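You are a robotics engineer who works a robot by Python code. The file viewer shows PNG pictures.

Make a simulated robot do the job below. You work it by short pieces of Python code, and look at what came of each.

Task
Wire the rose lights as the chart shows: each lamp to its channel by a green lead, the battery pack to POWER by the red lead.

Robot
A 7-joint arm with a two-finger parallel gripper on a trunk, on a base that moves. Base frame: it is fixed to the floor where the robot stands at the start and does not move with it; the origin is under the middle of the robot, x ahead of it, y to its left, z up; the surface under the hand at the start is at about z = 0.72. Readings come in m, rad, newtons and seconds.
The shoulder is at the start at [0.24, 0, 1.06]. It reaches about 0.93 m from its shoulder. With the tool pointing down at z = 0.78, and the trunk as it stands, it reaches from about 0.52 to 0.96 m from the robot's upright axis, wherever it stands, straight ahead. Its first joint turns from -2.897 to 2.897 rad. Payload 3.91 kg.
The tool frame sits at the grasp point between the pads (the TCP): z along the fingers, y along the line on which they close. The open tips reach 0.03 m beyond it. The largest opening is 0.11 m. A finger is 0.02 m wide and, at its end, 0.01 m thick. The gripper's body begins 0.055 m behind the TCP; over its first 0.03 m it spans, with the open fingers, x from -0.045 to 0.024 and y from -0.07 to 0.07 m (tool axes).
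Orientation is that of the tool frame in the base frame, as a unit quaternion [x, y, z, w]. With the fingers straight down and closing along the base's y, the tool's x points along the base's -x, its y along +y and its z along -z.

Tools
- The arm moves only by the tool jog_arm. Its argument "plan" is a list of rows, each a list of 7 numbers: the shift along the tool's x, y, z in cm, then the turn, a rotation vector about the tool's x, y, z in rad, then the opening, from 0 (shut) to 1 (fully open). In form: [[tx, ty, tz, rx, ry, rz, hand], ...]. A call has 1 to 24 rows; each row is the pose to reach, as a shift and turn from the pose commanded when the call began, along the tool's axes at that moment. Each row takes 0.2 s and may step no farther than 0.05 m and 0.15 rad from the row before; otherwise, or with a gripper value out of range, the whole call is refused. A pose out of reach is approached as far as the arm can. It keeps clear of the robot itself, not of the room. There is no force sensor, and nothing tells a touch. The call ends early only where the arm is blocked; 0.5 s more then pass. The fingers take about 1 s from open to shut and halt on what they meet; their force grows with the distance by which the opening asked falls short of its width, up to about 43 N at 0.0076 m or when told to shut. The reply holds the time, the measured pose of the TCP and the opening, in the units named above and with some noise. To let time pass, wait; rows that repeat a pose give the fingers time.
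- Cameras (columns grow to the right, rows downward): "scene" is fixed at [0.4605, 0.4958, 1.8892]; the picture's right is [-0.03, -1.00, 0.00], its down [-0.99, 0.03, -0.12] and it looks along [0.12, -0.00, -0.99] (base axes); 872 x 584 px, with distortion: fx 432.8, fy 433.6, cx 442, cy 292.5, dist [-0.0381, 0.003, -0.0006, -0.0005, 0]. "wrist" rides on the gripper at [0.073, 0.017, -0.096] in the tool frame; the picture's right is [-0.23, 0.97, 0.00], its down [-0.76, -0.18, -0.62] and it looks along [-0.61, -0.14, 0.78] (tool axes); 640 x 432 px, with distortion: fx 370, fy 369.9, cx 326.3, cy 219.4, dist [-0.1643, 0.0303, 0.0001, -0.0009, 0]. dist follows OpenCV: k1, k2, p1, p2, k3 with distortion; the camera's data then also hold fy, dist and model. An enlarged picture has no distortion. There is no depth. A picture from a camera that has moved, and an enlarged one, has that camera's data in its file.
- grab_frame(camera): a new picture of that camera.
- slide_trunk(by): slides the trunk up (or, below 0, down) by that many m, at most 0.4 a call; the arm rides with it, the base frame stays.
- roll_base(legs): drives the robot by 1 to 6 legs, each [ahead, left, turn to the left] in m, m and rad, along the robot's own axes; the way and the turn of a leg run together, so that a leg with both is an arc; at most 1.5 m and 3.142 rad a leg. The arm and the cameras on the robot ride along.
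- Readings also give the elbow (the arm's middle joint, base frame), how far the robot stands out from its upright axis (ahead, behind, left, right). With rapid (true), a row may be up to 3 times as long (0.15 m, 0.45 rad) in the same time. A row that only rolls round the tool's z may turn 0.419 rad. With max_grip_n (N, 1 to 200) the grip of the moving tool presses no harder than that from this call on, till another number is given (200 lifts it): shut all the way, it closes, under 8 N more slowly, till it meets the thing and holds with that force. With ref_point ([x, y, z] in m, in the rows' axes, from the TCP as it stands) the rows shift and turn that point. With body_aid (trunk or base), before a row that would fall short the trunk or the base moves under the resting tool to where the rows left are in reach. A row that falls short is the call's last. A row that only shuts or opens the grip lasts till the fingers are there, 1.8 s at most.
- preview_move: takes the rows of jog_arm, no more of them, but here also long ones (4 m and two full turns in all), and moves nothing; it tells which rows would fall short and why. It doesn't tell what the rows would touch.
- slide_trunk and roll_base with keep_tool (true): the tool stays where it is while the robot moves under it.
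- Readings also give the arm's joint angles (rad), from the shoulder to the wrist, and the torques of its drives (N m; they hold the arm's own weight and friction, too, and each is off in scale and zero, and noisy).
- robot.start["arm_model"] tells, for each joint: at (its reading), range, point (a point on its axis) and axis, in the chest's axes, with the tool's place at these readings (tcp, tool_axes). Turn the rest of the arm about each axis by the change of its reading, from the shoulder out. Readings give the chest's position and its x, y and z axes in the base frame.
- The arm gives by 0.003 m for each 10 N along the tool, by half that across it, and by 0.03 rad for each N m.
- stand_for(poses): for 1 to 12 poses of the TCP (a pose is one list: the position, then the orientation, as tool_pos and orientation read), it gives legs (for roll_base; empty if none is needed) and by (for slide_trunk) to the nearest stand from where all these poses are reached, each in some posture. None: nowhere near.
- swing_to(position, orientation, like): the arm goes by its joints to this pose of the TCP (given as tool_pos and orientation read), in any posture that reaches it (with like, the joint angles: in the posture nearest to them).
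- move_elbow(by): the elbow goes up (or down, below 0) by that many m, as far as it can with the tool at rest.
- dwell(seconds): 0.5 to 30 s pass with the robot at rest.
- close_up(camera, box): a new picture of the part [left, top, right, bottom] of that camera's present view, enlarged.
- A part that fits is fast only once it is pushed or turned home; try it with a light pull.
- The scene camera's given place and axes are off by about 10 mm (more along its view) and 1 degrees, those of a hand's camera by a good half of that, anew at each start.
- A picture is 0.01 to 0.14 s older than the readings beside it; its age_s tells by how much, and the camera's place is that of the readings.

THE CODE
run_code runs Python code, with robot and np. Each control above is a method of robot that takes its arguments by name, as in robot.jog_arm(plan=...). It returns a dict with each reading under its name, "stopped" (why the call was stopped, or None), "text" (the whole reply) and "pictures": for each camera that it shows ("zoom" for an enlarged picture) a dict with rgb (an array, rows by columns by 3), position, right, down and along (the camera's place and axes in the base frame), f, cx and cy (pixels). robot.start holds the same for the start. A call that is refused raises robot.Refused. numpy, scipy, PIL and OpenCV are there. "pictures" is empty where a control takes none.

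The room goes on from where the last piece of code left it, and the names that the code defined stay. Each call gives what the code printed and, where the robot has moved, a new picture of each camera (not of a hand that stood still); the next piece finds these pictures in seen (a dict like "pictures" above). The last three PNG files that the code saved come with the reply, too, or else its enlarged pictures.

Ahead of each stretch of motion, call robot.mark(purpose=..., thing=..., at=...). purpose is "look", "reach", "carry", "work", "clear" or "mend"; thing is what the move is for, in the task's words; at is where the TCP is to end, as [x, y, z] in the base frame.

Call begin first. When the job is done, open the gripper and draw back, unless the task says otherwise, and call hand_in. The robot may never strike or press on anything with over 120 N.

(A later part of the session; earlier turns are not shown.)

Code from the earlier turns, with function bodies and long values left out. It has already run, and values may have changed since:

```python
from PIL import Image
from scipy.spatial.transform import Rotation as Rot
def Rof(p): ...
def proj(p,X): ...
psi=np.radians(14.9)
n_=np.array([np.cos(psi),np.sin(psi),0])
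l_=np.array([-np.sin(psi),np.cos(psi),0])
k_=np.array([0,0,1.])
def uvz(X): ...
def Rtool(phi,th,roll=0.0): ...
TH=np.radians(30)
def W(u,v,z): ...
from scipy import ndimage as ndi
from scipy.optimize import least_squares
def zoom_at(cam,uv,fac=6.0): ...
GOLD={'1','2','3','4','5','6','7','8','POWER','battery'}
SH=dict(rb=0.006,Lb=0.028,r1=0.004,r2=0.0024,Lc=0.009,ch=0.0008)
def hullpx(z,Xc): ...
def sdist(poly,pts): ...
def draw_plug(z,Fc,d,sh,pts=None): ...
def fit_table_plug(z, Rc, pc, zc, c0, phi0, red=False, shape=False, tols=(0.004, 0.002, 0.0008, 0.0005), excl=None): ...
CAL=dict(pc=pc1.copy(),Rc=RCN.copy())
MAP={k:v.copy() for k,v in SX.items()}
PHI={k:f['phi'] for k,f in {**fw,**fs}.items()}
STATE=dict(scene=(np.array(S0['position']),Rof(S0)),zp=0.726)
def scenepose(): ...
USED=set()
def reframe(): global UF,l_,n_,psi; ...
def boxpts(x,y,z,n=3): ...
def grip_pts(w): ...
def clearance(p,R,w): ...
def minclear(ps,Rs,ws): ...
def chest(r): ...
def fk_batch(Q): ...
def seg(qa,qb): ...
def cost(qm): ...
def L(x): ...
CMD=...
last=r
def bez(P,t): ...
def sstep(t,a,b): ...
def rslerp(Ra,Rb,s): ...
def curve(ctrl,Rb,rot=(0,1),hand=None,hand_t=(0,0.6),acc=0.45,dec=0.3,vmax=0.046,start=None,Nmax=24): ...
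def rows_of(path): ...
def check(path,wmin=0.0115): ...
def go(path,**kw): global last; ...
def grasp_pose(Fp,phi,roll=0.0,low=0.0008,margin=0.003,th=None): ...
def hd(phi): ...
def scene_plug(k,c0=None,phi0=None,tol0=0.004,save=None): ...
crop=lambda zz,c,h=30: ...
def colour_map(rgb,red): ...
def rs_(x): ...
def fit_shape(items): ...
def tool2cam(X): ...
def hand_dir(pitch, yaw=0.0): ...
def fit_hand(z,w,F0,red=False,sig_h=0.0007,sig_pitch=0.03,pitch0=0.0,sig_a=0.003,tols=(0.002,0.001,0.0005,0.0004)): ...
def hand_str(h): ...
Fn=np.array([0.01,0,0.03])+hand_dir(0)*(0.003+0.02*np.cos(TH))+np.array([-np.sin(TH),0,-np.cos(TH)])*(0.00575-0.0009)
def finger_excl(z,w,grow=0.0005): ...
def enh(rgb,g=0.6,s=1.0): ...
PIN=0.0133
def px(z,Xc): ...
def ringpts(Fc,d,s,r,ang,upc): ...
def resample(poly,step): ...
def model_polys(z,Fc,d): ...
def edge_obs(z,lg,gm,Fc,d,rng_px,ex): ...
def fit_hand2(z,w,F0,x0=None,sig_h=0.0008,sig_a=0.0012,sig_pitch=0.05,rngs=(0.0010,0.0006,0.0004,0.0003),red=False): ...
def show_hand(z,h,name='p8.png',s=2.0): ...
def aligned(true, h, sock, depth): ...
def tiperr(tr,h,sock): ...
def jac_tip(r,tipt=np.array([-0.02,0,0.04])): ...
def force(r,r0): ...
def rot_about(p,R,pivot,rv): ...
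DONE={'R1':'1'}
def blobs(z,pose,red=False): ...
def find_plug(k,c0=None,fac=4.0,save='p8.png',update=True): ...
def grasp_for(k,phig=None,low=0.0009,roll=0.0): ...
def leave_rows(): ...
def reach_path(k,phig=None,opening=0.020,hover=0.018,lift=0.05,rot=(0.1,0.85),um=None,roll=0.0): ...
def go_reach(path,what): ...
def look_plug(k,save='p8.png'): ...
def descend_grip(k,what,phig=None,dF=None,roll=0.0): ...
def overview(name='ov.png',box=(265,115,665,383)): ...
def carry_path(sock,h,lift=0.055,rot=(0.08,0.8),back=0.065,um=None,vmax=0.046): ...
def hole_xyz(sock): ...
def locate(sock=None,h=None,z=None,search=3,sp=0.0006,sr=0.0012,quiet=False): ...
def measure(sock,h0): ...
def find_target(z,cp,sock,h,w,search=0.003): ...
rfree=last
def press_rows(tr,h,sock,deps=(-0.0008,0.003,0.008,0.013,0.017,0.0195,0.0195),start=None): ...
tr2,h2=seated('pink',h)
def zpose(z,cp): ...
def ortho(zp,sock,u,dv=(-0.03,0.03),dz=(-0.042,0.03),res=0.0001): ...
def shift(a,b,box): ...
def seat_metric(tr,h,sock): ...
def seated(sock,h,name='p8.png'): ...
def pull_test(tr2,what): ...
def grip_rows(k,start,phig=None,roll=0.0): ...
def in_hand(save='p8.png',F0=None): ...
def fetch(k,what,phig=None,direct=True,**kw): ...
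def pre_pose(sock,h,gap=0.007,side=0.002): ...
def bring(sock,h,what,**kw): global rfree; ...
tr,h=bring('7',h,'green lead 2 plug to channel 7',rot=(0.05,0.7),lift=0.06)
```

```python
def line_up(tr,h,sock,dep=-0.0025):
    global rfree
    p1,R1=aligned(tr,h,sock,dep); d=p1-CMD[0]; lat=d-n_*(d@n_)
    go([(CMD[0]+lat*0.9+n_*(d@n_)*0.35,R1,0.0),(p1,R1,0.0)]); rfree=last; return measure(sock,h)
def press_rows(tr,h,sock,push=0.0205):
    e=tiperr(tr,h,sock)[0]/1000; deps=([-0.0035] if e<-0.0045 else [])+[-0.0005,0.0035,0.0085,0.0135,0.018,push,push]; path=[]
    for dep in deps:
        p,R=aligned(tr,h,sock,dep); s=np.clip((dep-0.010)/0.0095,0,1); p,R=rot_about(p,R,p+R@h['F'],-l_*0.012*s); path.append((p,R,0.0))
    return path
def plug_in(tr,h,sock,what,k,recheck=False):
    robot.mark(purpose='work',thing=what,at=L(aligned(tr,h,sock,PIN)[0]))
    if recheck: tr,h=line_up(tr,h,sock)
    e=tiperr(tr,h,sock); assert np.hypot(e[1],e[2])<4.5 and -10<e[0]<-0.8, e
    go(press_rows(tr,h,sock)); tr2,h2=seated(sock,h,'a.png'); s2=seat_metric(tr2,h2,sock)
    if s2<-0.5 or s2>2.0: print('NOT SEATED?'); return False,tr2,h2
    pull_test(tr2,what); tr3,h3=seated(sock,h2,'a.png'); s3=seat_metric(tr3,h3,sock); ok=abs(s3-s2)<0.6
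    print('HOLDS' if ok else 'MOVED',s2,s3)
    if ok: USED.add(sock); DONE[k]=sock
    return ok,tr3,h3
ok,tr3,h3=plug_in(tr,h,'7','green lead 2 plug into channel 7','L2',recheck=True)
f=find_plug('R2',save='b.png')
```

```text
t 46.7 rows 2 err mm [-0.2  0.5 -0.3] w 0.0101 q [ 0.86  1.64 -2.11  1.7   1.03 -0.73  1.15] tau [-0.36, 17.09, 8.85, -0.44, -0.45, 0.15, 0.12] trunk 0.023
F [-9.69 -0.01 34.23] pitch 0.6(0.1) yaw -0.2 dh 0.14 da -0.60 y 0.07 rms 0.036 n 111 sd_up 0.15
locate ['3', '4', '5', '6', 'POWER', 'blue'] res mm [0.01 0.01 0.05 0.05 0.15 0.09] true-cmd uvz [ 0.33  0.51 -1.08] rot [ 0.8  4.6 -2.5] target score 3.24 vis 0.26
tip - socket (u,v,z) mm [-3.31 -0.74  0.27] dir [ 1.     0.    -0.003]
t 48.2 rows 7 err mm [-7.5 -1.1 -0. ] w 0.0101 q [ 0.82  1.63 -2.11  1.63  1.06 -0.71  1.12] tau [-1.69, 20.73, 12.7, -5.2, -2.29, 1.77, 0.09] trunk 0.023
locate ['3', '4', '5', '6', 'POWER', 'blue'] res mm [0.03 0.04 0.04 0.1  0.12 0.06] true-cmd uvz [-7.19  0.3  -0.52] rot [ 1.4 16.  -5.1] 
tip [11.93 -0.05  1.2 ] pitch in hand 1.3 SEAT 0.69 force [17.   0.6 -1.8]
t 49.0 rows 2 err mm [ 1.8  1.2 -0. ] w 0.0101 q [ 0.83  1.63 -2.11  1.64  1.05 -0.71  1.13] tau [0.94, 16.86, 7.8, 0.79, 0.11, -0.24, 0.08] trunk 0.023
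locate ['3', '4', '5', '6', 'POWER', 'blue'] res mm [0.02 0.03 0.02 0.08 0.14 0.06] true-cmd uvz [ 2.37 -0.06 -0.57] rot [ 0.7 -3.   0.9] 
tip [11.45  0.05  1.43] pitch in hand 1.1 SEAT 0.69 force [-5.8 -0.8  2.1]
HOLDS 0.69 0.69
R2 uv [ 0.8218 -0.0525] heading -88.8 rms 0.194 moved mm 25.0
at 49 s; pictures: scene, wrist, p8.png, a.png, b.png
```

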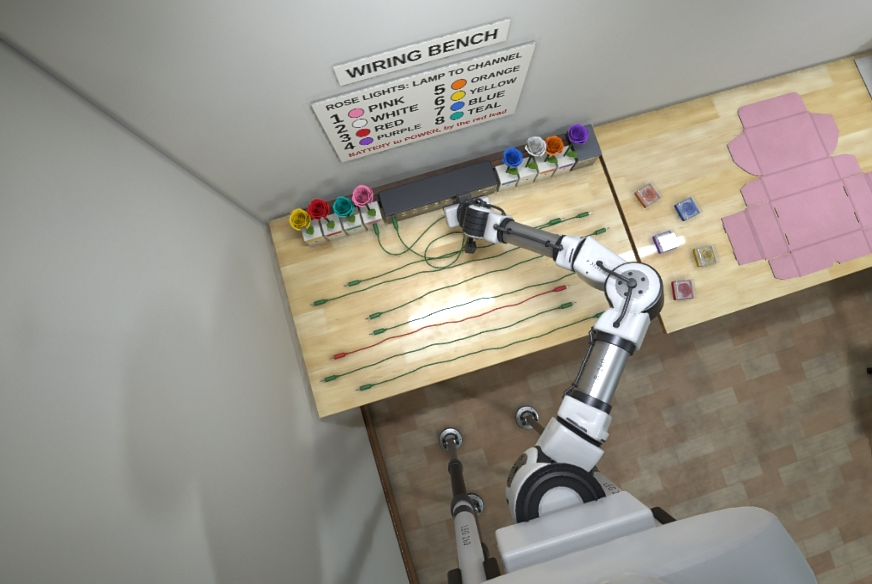

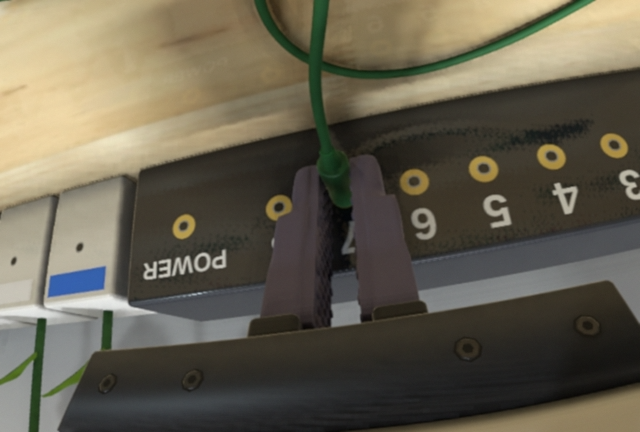

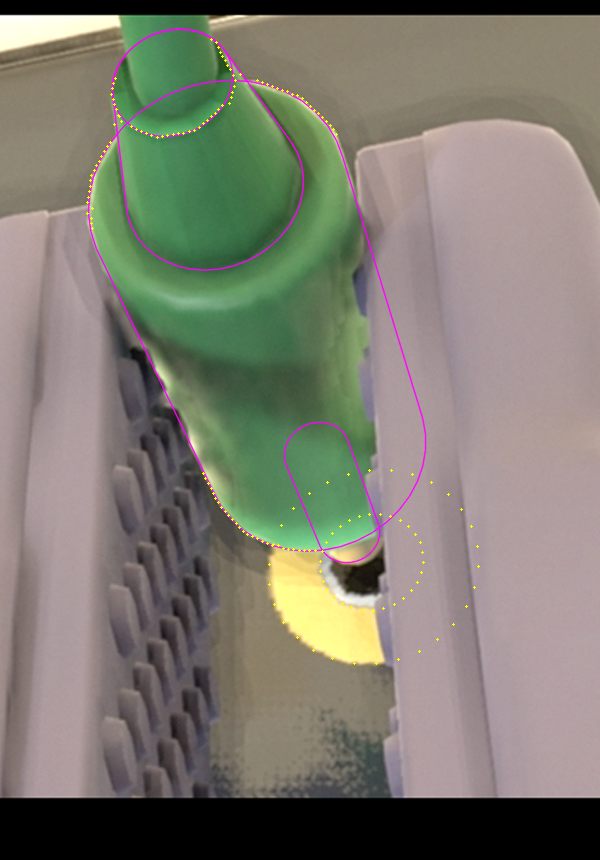

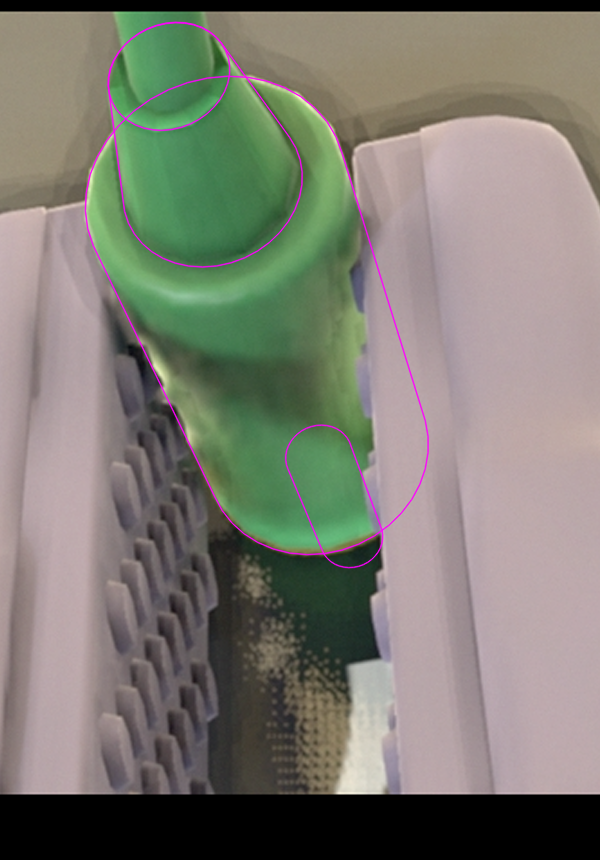

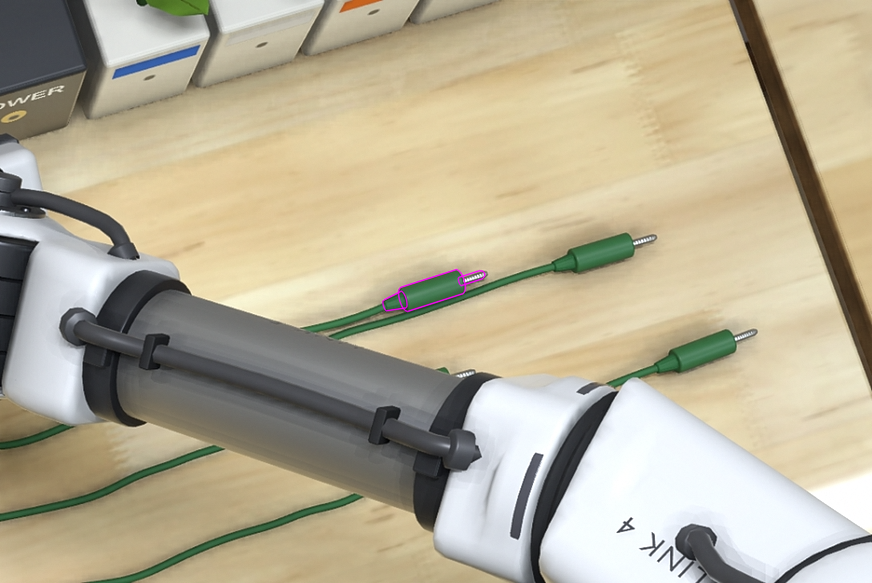

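```python
UP=np.array([-np.sin(TH),0,-np.cos(TH)]); Fn2=Fn+UP*0.0005
def in_hand(save='p8.png',F0=None,sig=0.0005):
    F0=Fn2 if F0 is None else F0
    z=zoom_at('wrist',[338,184],5.0); h=fit_hand2(z,last['width'],F0,sig_a=sig,sig_h=sig,rngs=(0.002,0.0015,0.001,0.0006,0.0004,0.0003)); h['F0']=F0; h['sig']=sig; print(hand_str(h)); show_hand(z,h,save,s=1.8); return h
def refit(z,h0,rngs=(0.0015,0.001,0.0006,0.0004,0.0003)):
    h=fit_hand2(z,last['width'],h0['F0'],x0=h0['x'],sig_a=h0['sig']*0.8,sig_h=h0['sig'],rngs=rngs); h['F0']=h0['F0']; h['sig']=h0['sig']; return h
def measure(sock,h0):
    z=zoom_at('wrist',[338,190],4.6); h=refit(z,h0); print(hand_str(h))
    tr,tg=locate(sock,h,z); print('tip - socket (u,v,z) mm',tiperr(tr,h,sock),'dir',uvz(tr[1]@h['d'])[0].round(3))
    hh=dict(h,P=np.vstack([h['P'],tg['Q'][::2]])); show_hand(z,hh,s=1.8); return tr,h
def seated(sock,h,name='p8.png'):
    tr2,_=locate(search=4,sp=0.001); z=zoom_at('wrist',[338,190],4.6); h2=refit(z,h)
    print('tip',tiperr(tr2,h2,sock),'pitch in hand %.1f'%np.degrees(h2['pitch']),'SEAT',seat_metric(tr2,h2,sock),'force',force(last,rfree)); show_hand(z,dict(h2,P=np.zeros((0,2))),name,s=1.8); return tr2,h2
fetch('R2','green lead 2, right plug',direct=False,hover=0.016)
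f=look_plug('R2'); overview()
```

```text
17 {'f_table': 16.9, 'b_table': 63.2, 'f_face': 16.5, 'b_face': 27.0, 'wall': 99.2, 'left': 456.8}
t 50.0 rows 1 err mm [ 0.1 -1.1 -0.5] w 0.02 q [ 0.83  1.63 -2.11  1.64  1.06 -0.71  1.12] tau [-0.33, 17.86, 8.54, -0.8, -0.27, 0.15, 0.04] trunk 0.023
t 53.6 rows 16 err mm [ 0.4 -2.3  0.2] w 0.02 q [ 1.03  1.54 -2.07  1.48  1.09 -1.33  2.16] tau [0.04, 18.94, 7.99, -0.2, -0.54, -0.27, 0.07] trunk 0.023
R2 wrist vs scene: along 0.2 side -0.1 mm, yaw -1.1 deg, rms 0.244
at 54 s; pictures: scene, wrist, p8.png, ov.png
```

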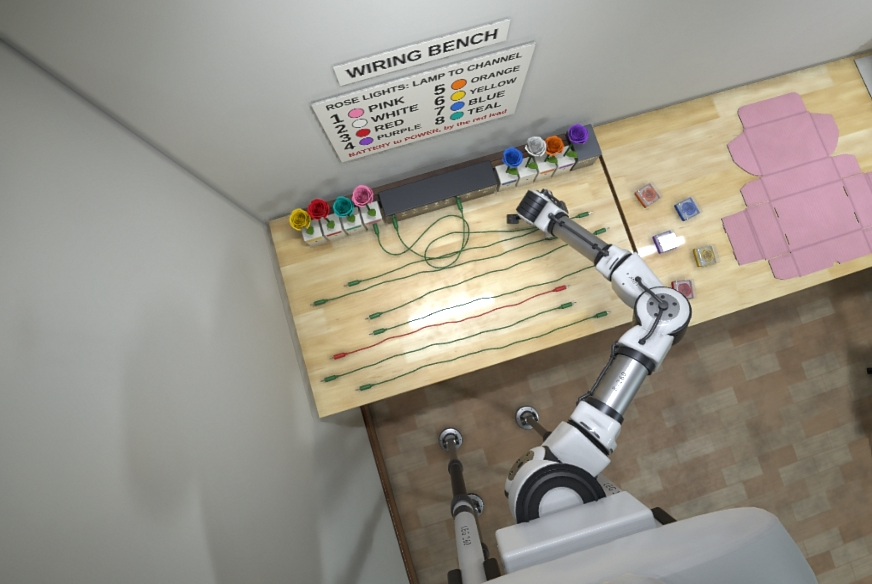

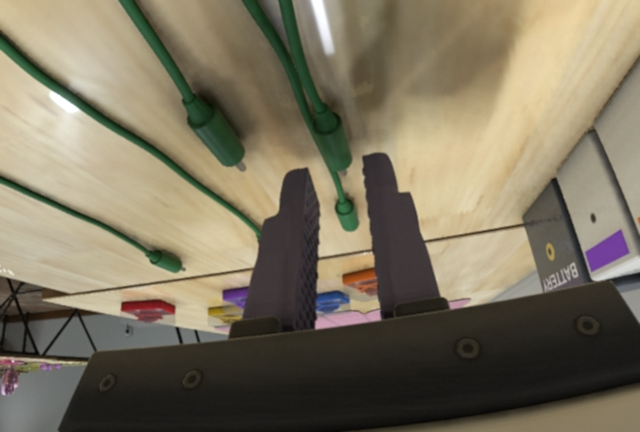

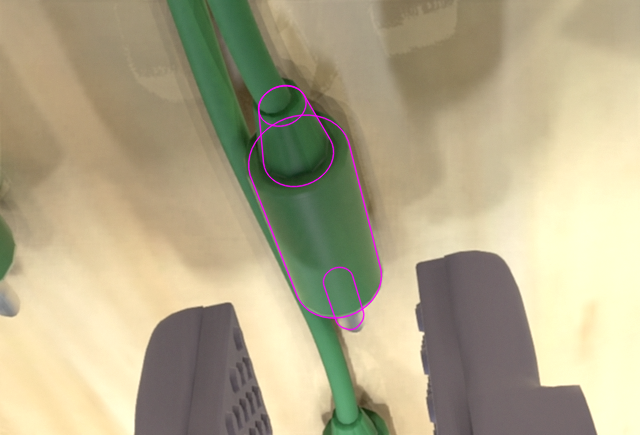

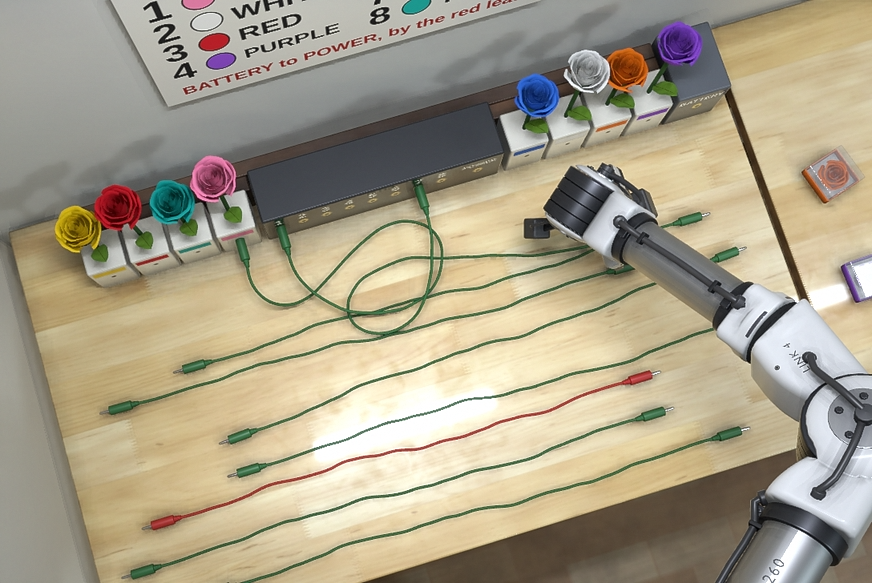

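```python
def sweep_grip(k,what,side,dist=0.017,phig=None):
    pg,Rg=grasp_for(k,phig); y=Rg[:,1]*side; hi=pg+k_*0.0036; p0=CMD[0].copy(); h0=CMD[2]
    P=[p0+(hi-p0)*0.65,hi+y*0.001,hi+y*dist*0.35,hi+y*dist*0.72,hi+y*dist*0.97,pg+y*dist,pg+y*dist]
    path=[(p,Rg,h0) for p in P[:-1]]+[(P[-1],Rg,0.0)]
    robot.mark(purpose='reach',thing=what,at=L(P[-1])); go(path)
sweep_grip('R2','green lead 2, right plug (slid clear of the next cord)',+1)
h=in_hand(sig=0.0009)
```

```text
t 55.6 rows 7 err mm [ 1.  -0.7  0.1] w 0.0107 q [ 0.97  1.51 -2.08  1.39  1.11 -1.31  2.14] tau [0.17, 19.11, 7.85, -0.65, -0.52, -0.28, 0.04] trunk 0.023
F [-10.93  -0.22  36.79] pitch 0.9(0.2) yaw -0.7 dh -1.05 da 1.21 y 0.01 rms 0.050 n 131 sd_up 0.17
at 56 s; pictures: scene, wrist, p8.png
```

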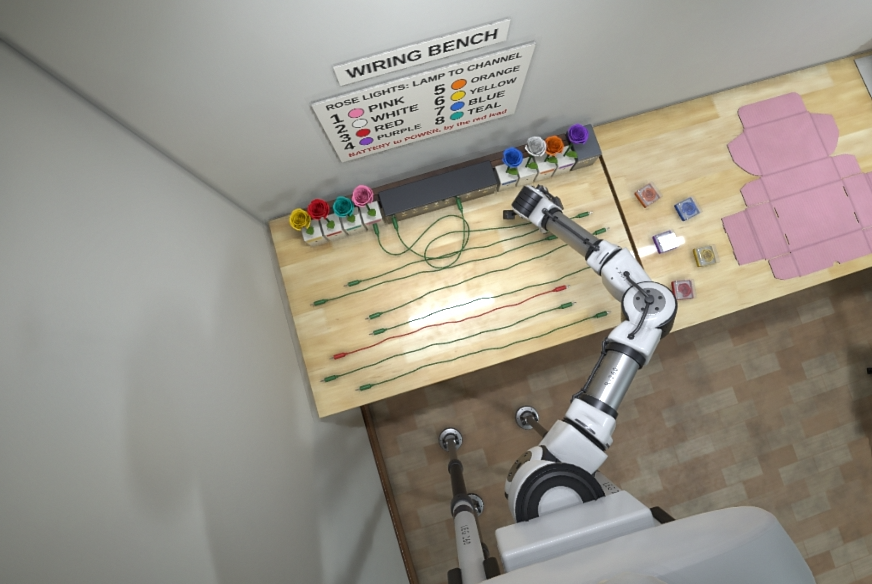

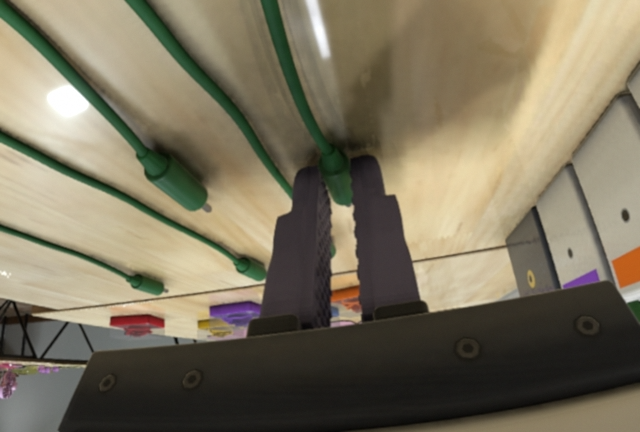

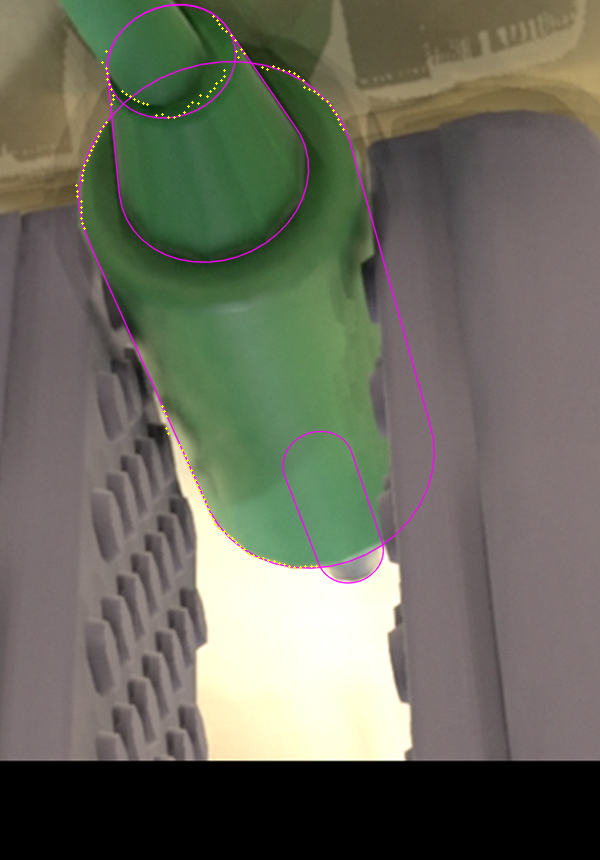

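```python
def refit(z,h0,rngs=(0.0015,0.001,0.0006,0.0004,0.0003)):
    h=fit_hand2(z,last['width'],h0['F0'],x0=h0['x'],sig_a=h0.get('sig_a',h0['sig']*0.8),sig_h=h0['sig'],rngs=rngs)
    for k in ('F0','sig','sig_a'):
        if k in h0: h[k]=h0[k]
    return h
h.update(F0=Fn+UP*0.0002,sig=0.0004,sig_a=0.001)
def carry_path(sock,h,lift=0.055,rot=(0.08,0.8),back=0.055,um=None,vmax=0.046):
    p2,R1=pre_pose(sock,h); p1=p2-n_*0.014; a=uvz(CMD[0])[0]; b=uvz(p1)[0]; um=min(a[0],UF-0.12) if um is None else um
    ctrl=[CMD[0]+k_*lift*0.8,W(um,a[1]+0.1*(b[1]-a[1]),a[2]+lift*1.3),W(min(b[0]-back,um+0.04),b[1]-0.08*(b[1]-a[1]),b[2]+lift*0.7),p1-n_*back*0.6+k_*0.006,p1]
    return curve(ctrl,R1,rot=rot,dec=0.3,vmax=vmax)+[(p2-n_*0.005,R1,0.0),(p2,R1,0.0)]
tr,h=bring('blue',h,'green lead 2 plug to the blue lamp',lift=0.04,rot=(0.08,0.9))
```

```text
16 {'f_table': 16.1, 'b_table': 62.4, 'f_face': 24.5, 'b_face': 34.3, 'wall': 107.2, 'left': 560.6}
t 59.2 rows 16 err mm [ 1.1  1.2 -0.3] w 0.0106 q [ 1.04  1.67 -2.17  1.57  1.3  -0.55  0.72] tau [0.11, 18.86, 8.35, -0.88, -0.26, 0.39, 0.11] trunk 0.023
F [-10.86  -0.11  37.03] pitch 0.4(0.1) yaw -0.4 dh -0.84 da 1.26 y 0.02 rms 0.050 n 120 sd_up 0.18
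locate ['8', 'POWER', 'white', 'orange', 'blue*'] res mm [0.04 0.08 0.11 0.02 0.03] true-cmd uvz [ 0.39  0.34 -0.8 ] rot [-0.5  5.4  0.5] target score 3.39 vis 0.76
tip - socket (u,v,z) mm [-6.71  2.53 -1.37] dir [ 1.     0.006 -0.014]
at 59 s; pictures: scene, wrist, p8.png
```

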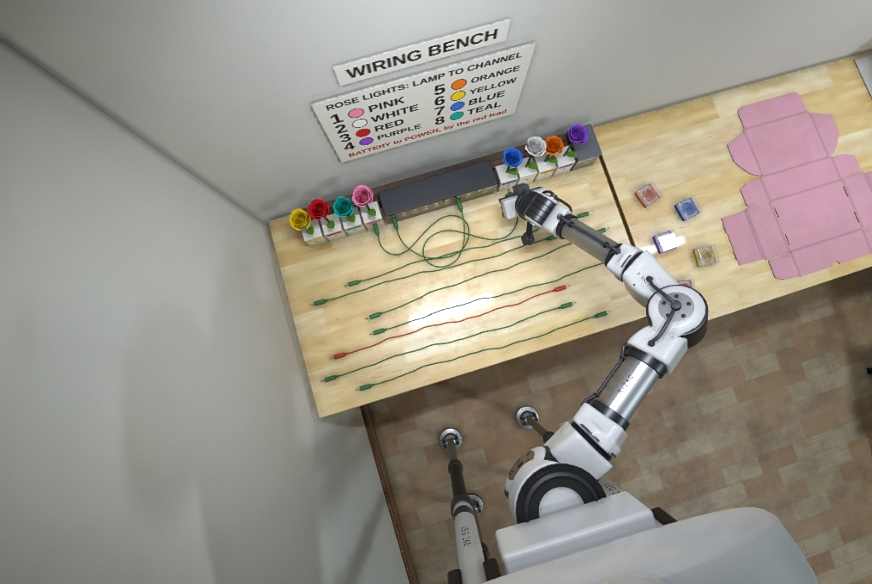

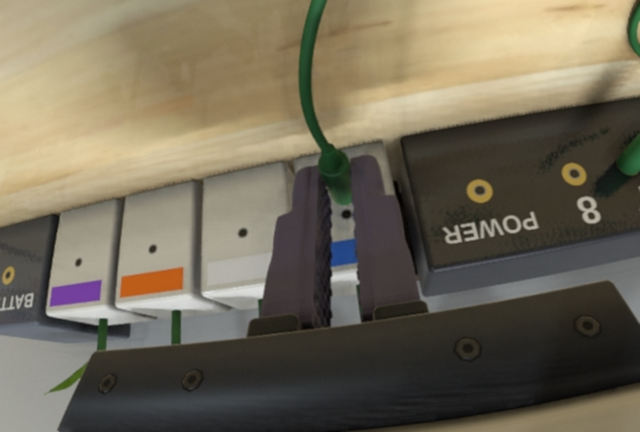

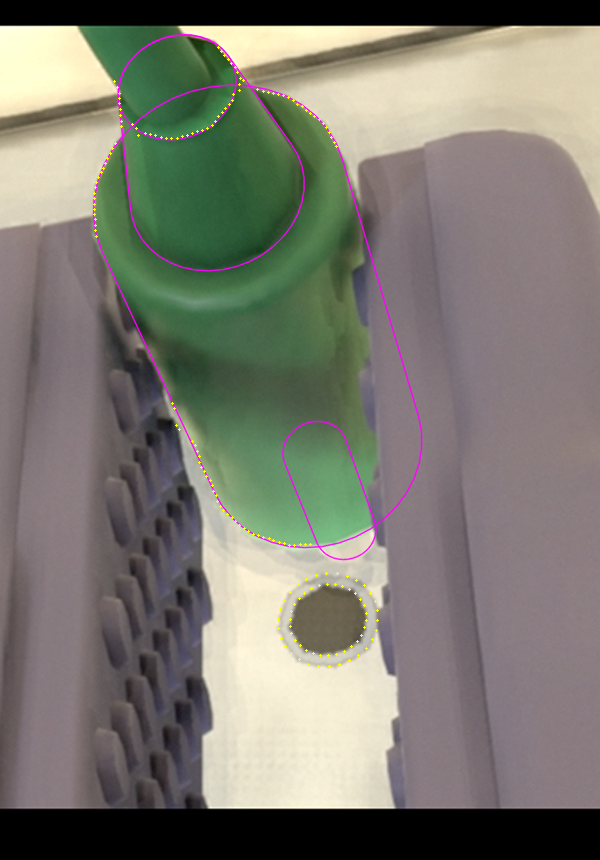

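```python
ok,tr3,h3=plug_in(tr,h,'blue','green lead 2 plug into the blue lamp','R2')
for k in ('L3','L4'): find_plug(k,save=None)
overview()
```

```text
t 60.8 rows 8 err mm [-5.9  0.  -0.6] w 0.0106 q [ 1.    1.64 -2.15  1.49  1.33 -0.55  0.67] tau [-2.58, 21.73, 12.48, -4.84, -1.43, 2.38, 0.13] trunk 0.023
locate ['8', 'POWER', 'white', 'orange', 'purple'] res mm [0.08 0.11 0.12 0.03 0.03] true-cmd uvz [-5.54  0.19 -0.62] rot [ 0.7 16.2 -1.4] 
tip [14.1  -0.13  0.33] pitch in hand 0.9 SEAT 0.63 force [16.2 -1.6 -2.1]
t 61.5 rows 2 err mm [ 1.9  2.  -0.6] w 0.0106 q [ 1.01  1.64 -2.14  1.5   1.33 -0.55  0.67] tau [1.38, 18.33, 7.05, -1.12, -0.02, -0.25, 0.03] trunk 0.023
locate ['8', 'POWER', 'white', 'orange', 'purple'] res mm [0.09 0.12 0.12 0.03 0.06] true-cmd uvz [ 2.35 -0.13 -0.57] rot [ 2.1 -3.1  1.9] 
tip [14.05 -0.14  0.39] pitch in hand 0.9 SEAT 0.62 force [-2.6 -1.1 -0.6]
HOLDS 0.63 0.62
L3 uv [0.8159 0.5289] heading 89.9 rms 0.121 moved mm 0.0
L4 uv [0.7921 0.6308] heading 88.9 rms 0.133 moved mm 0.0
at 61 s; pictures: scene, wrist, a.png, ov.png
```

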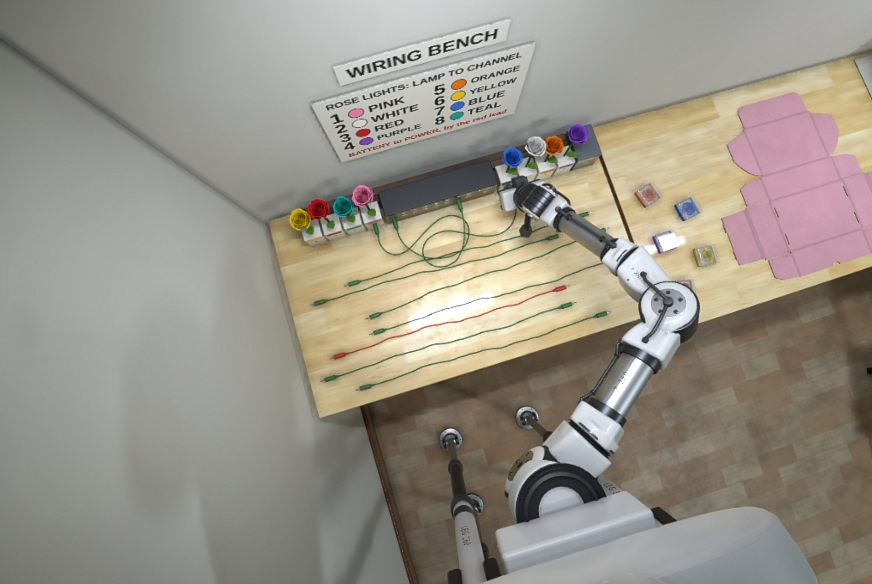

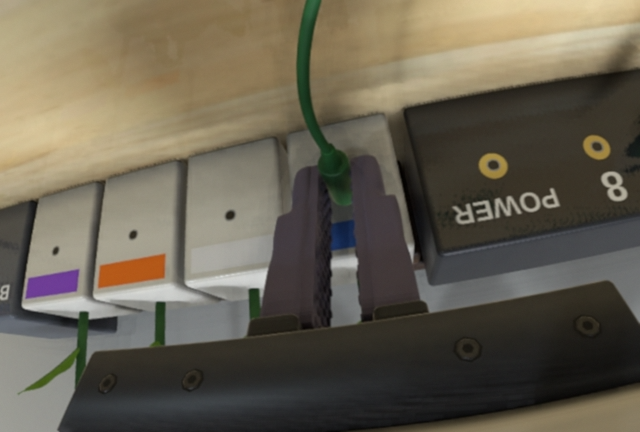

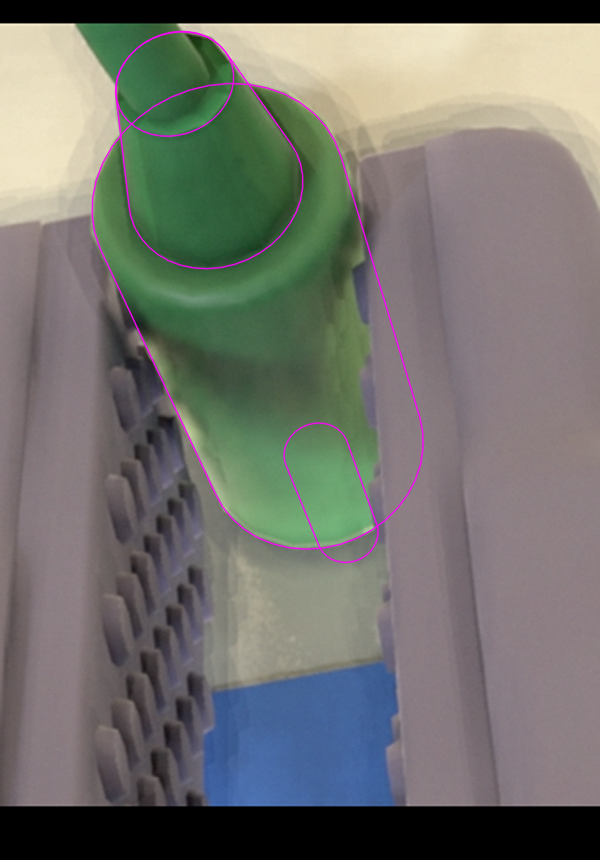

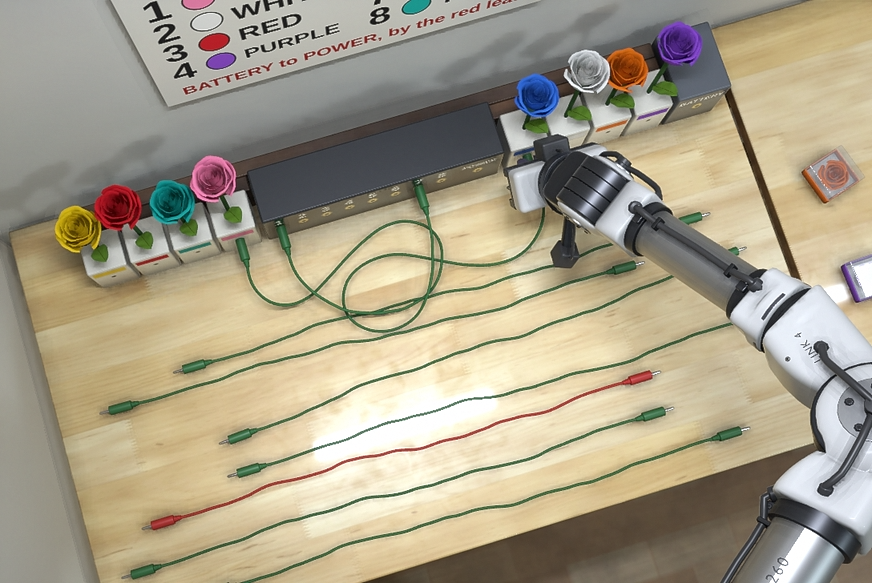

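```python
def check_plug(k,save='b.png'):
    # is the (partly hidden) plug still where the map has it?
    sp=scenepose(); z=zoom_at('scene',proj(sp,MAP[k])[0],6); f=fit_table_plug(z,Rof(sp),sp['position'],STATE['zp'],MAP[k],PHI[k],red=k[1]=='7',tols=(0.0012,0.0006,0.0004))
    Fc=(MAP[k]+hd(PHI[k])*SH['Lb']/2-sp['position'])@Rof(sp); Image.fromarray(draw_plug(z,Fc,hd(PHI[k])@Rof(sp),SH)).save(save)
    if f is None: print(k,'hidden'); return None
    d=np.linalg.norm(f['F']-MAP[k]-hd(PHI[k])*SH['Lb']/2); print(k,'shift mm',round(d*1000,2),'yaw',round(np.degrees(f['phi']-PHI[k]),1),'n',f['n']); return d
d=check_plug('R3')
if d is not None and d<0.001:
    fetch('R3','green lead 3, right plug',lift=0.04,rot=(0.08,0.92)); h=in_hand()
```

```text
R3 shift mm 0.07 yaw -0.1 n 168
21 {'f_table': 0.9, 'b_table': 47.2, 'f_face': 17.8, 'b_face': 28.5, 'wall': 100.5, 'left': 599.7}
t 62.4 rows 1 err mm [ 0.6 -0.9  0.1] w 0.0202 q [ 1.01  1.64 -2.14  1.5   1.34 -0.56  0.66] tau [-0.37, 19.12, 8.33, -1.45, -0.14, 0.35, 0.06] trunk 0.023
t 67.3 rows 20 err mm [0.7 1.8 0.6] w 0.0102 q [ 1.05  1.54 -2.14  1.31  1.15 -1.19  2.04] tau [-0.19, 19.9, 7.28, -1.52, -0.52, -0.31, 0.08] trunk 0.023
F [-10.06   0.09  35.21] pitch -0.1(0.1) yaw 0.0 dh 0.20 da -0.34 y 0.09 rms 0.031 n 125 sd_up 0.14
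at 67 s; pictures: scene, wrist, b.png, p8.png
```

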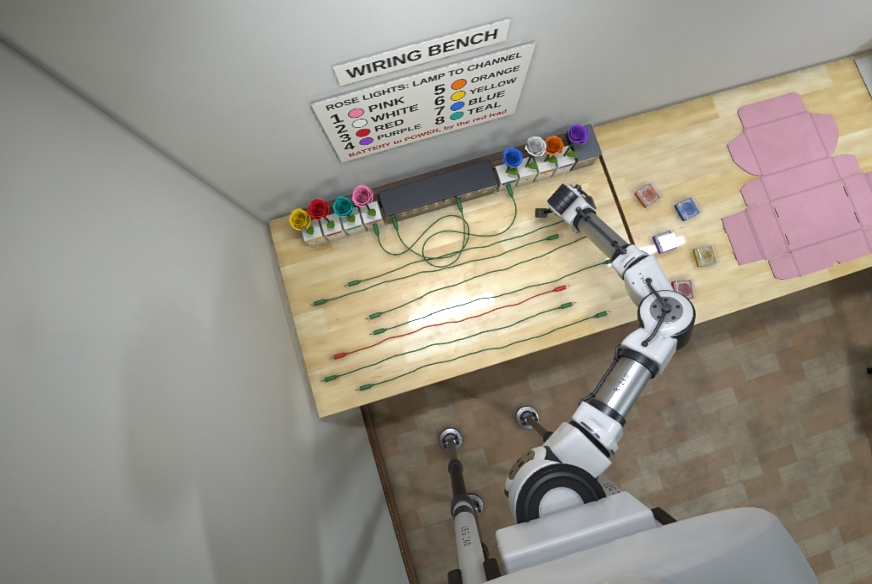

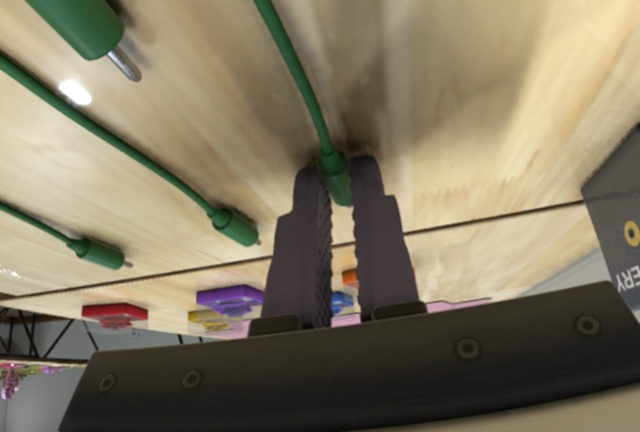

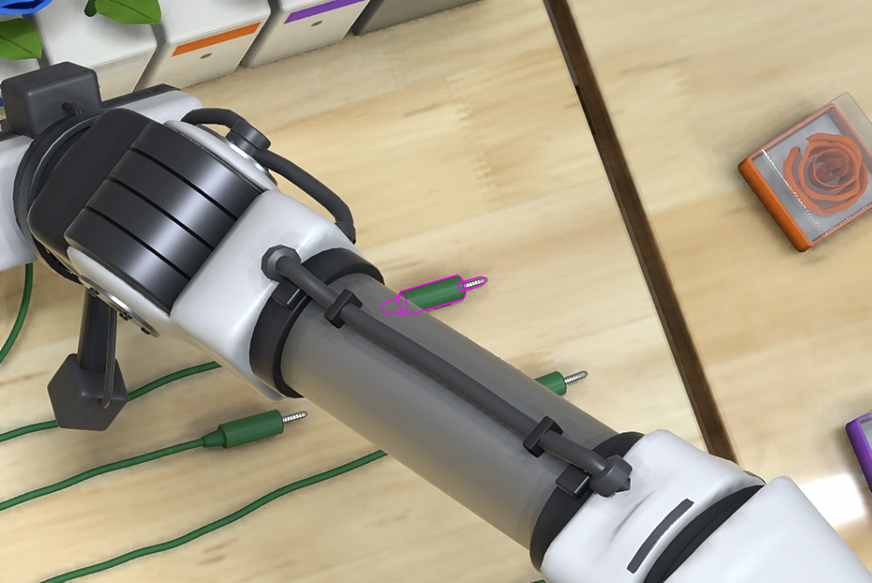

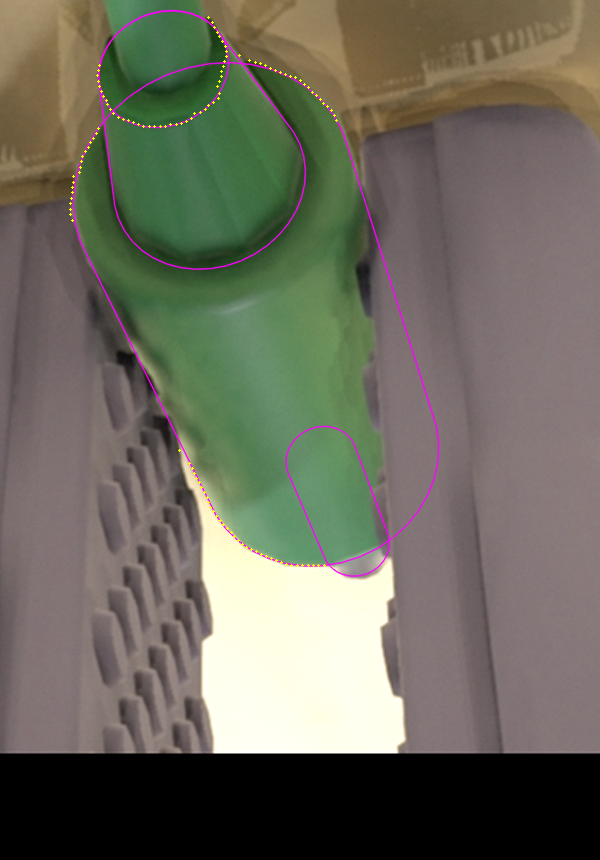

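```python
tr,h=bring('white',h,'green lead 3 plug to the white lamp',lift=0.04,rot=(0.08,0.9))
```

```text
16 {'f_table': 16.1, 'b_table': 62.4, 'f_face': 23.3, 'b_face': 34.8, 'wall': 105.9, 'left': 627.9}
t 70.9 rows 16 err mm [-0.5 -1.7 -0.2] w 0.0103 q [ 1.09  1.67 -2.18  1.48  1.44 -0.49  0.53] tau [-0.76, 18.55, 8.55, -1.8, -0.2, 0.39, 0.09] trunk 0.023
F [-10.53   0.08  36.12] pitch 0.4(0.1) yaw 0.2 dh -0.50 da 0.52 y 0.01 rms 0.051 n 119 sd_up 0.15
locate ['POWER', 'orange', 'purple', 'white*'] res mm [0.07 0.02 0.09 0.13] true-cmd uvz [-0.25 -0.68 -1.26] rot [ 1.7  2.2 -3.7] target score 3.28 vis 0.48
tip - socket (u,v,z) mm [-6.44  1.27 -1.79] dir [1.    0.    0.006]
at 71 s; pictures: scene, wrist, p8.png
```

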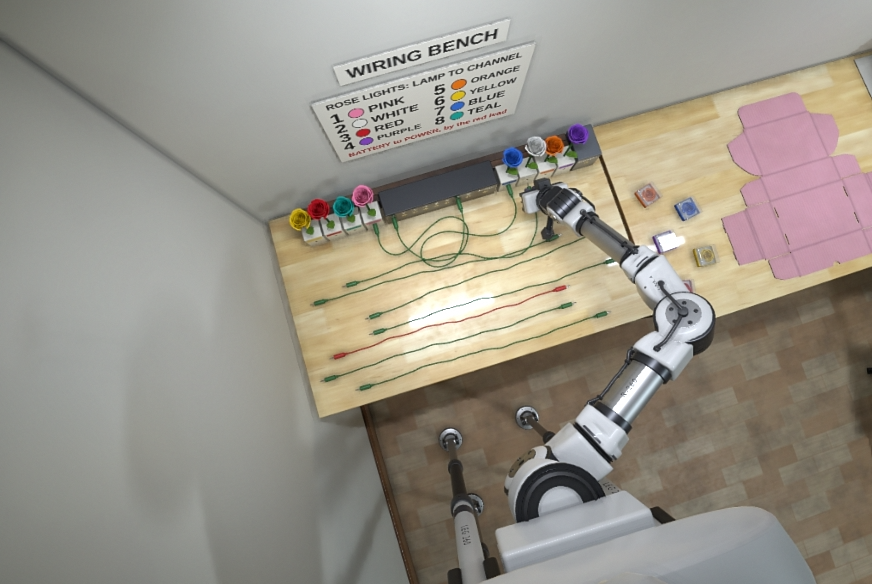

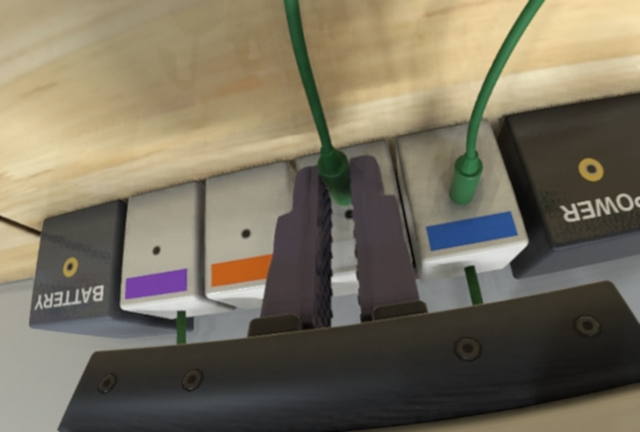

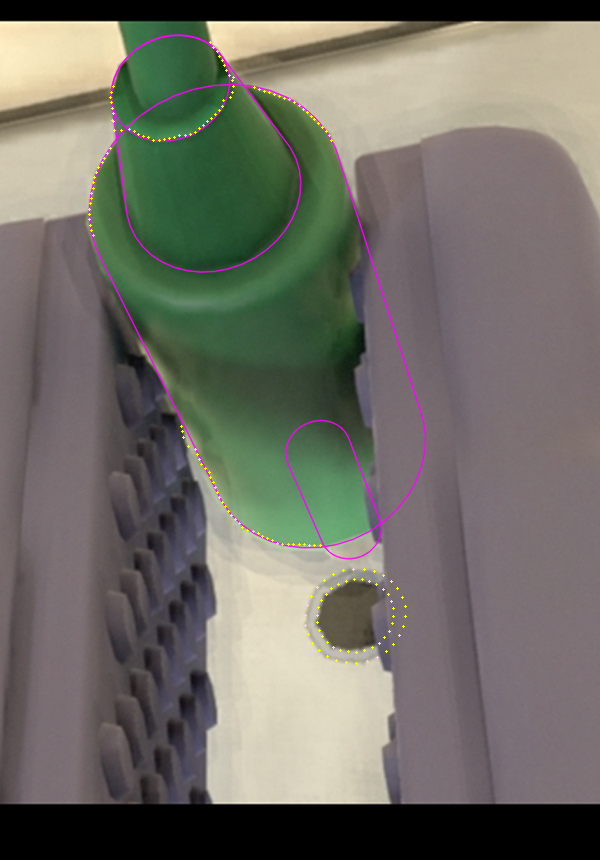

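```python
def fit_hand2(z,w,F0,x0=None,sig_h=0.0008,sig_a=0.0012,sig_pitch=0.05,rngs=(0.0010,0.0006,0.0004,0.0003),red=False):
    im=ndi.gaussian_filter(np.asarray(z['rgb']).astype(float),(1.0,1.0,0)); lg=(im+4)**0.75/16; ex,_=finger_excl(z,w)
    exl=hullpx(z,tool2cam(boxpts((-0.0105,0.0105),(-w/2+0.0002,-w/2-0.002),(-0.03,0.0265),2)))
    ex2=lambda P: ex(P)|(sdist(exl,P)<0)
    x=np.r_[F0,0,0,0,0] if x0 is None else np.r_[x0[:5],0,0]; d0=hand_dir(0); up=UP; G0=F0-d0*0.018
    unp=lambda x:(tool2cam(x[:3]),hand_dir(x[3],x[4])@CAL['Rc'])
    for rr in rngs:
        Fc,d=unp(x); sc=z['f']/(Fc[2]-0.012); ob=edge_obs(z,lg,None,Fc,d,rr*sc,ex2)
        if len(ob)<20: return None
        idx=np.array([o[0] for o in ob]); P=np.array([o[1] for o in ob]); wt=np.sqrt(np.array([o[2] for o in ob])); c=rr*250
        def res(x,raw=False):
            Fc,d=unp(x); pls=model_polys(z,Fc,d); e=np.zeros(len(P))
            for i in range(3):
                if (idx==i).any(): e[idx==i]=sdist(pls[i],P[idx==i])/sc*1000-(x[6] if i==2 else x[5])
            if raw: return e
            e=np.sign(e)*c*np.sqrt(np.log1p((e/c)**2)); G=x[:3]-hand_dir(x[3],x[4])*0.018
            return np.r_[e*wt*np.sqrt(20/len(P))/0.05,G[1]/0.0004,x[4]/0.015,(G-G0)@up/sig_h,(G-G0)@d0/sig_a,x[3]/sig_pitch,x[5]/0.06,x[6]/0.06]
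        r=least_squares(res,x,x_scale=[1e-3]*3+[0.03]*2+[1,1],jac='3-point'); x=r.x
    Fc,d=unp(x); dt=hand_dir(x[3],x[4]); G=x[:3]-dt*0.018; C=np.linalg.inv(r.jac.T@r.jac)[:5,:5]; tipJ=np.c_[np.eye(3),up*PIN,[0,PIN,0]]
    return dict(x=x,F=x[:3],d=dt,pitch=x[3],yaw=x[4],Fc=Fc,dc=d,P=P,rms=float(np.median(np.abs(res(x,True)))),dh=(G-G0)@up,da=(G-G0)@d0,y=G[1],sd_up=np.sqrt(up@tipJ@C@tipJ.T@up),sd_pitch=np.sqrt(C[3,3]))
tr,h=measure('white',h); print(h['x'][5:])
ok,tr3,h3=plug_in(tr,h,'white','green lead 3 plug into the white lamp','R3')
find_plug('L3',save='b.png'); overview()
```

```text
F [-10.25   0.08  35.7 ] pitch 0.3(0.1) yaw 0.1 dh -0.26 da 0.07 y 0.04 rms 0.037 n 120 sd_up 0.17
locate ['POWER', 'orange', 'purple', 'white*'] res mm [0.07 0.01 0.09 0.13] true-cmd uvz [-0.25 -0.67 -1.26] rot [ 1.7  2.2 -3.7] target score 3.43 vis 0.48
tip - socket (u,v,z) mm [-6.9   1.24 -1.57] dir [ 1.    -0.002  0.005]
[-0.0645 -0.0153]
t 72.7 rows 8 err mm [-6.7 -2.7 -0.2] w 0.0103 q [ 1.04  1.64 -2.16  1.39  1.53 -0.52  0.42] tau [-3.57, 21.53, 12.21, -4.79, -0.99, 2.9, 0.1] trunk 0.023
locate ['POWER', 'orange', 'purple', 'battery'] res mm [0.07 0.1  0.08 0.11] true-cmd uvz [-6.44 -0.77 -1.05] rot [-1.9 18.2  1.3] 
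tip [13.91 -0.21  0.14] pitch in hand 1.0 SEAT 0.07 force [15.  -1.8 -1.4]
t 73.4 rows 2 err mm [1.7 0.6 0.2] w 0.0103 q [ 1.04  1.65 -2.16  1.4   1.53 -0.52  0.43] tau [0.75, 18.79, 7.29, -1.81, -0.13, 0.13, 0.09] trunk 0.023
locate ['POWER', 'orange', 'purple', 'battery'] res mm [0.09 0.1  0.08 0.1 ] true-cmd uvz [ 2.44 -0.04 -0.53] rot [-0.4 -1.3  1. ] 
tip [13.88 -0.23  0.17] pitch in hand 1.0 SEAT 0.07 force [-2.2 -1.   0.4]
HOLDS 0.07 0.07
L3 uv [0.8147 0.5347] heading 89.5 rms 0.158 moved mm 5.8
at 73 s; pictures: scene, wrist, a.png, b.png, ov.png
```

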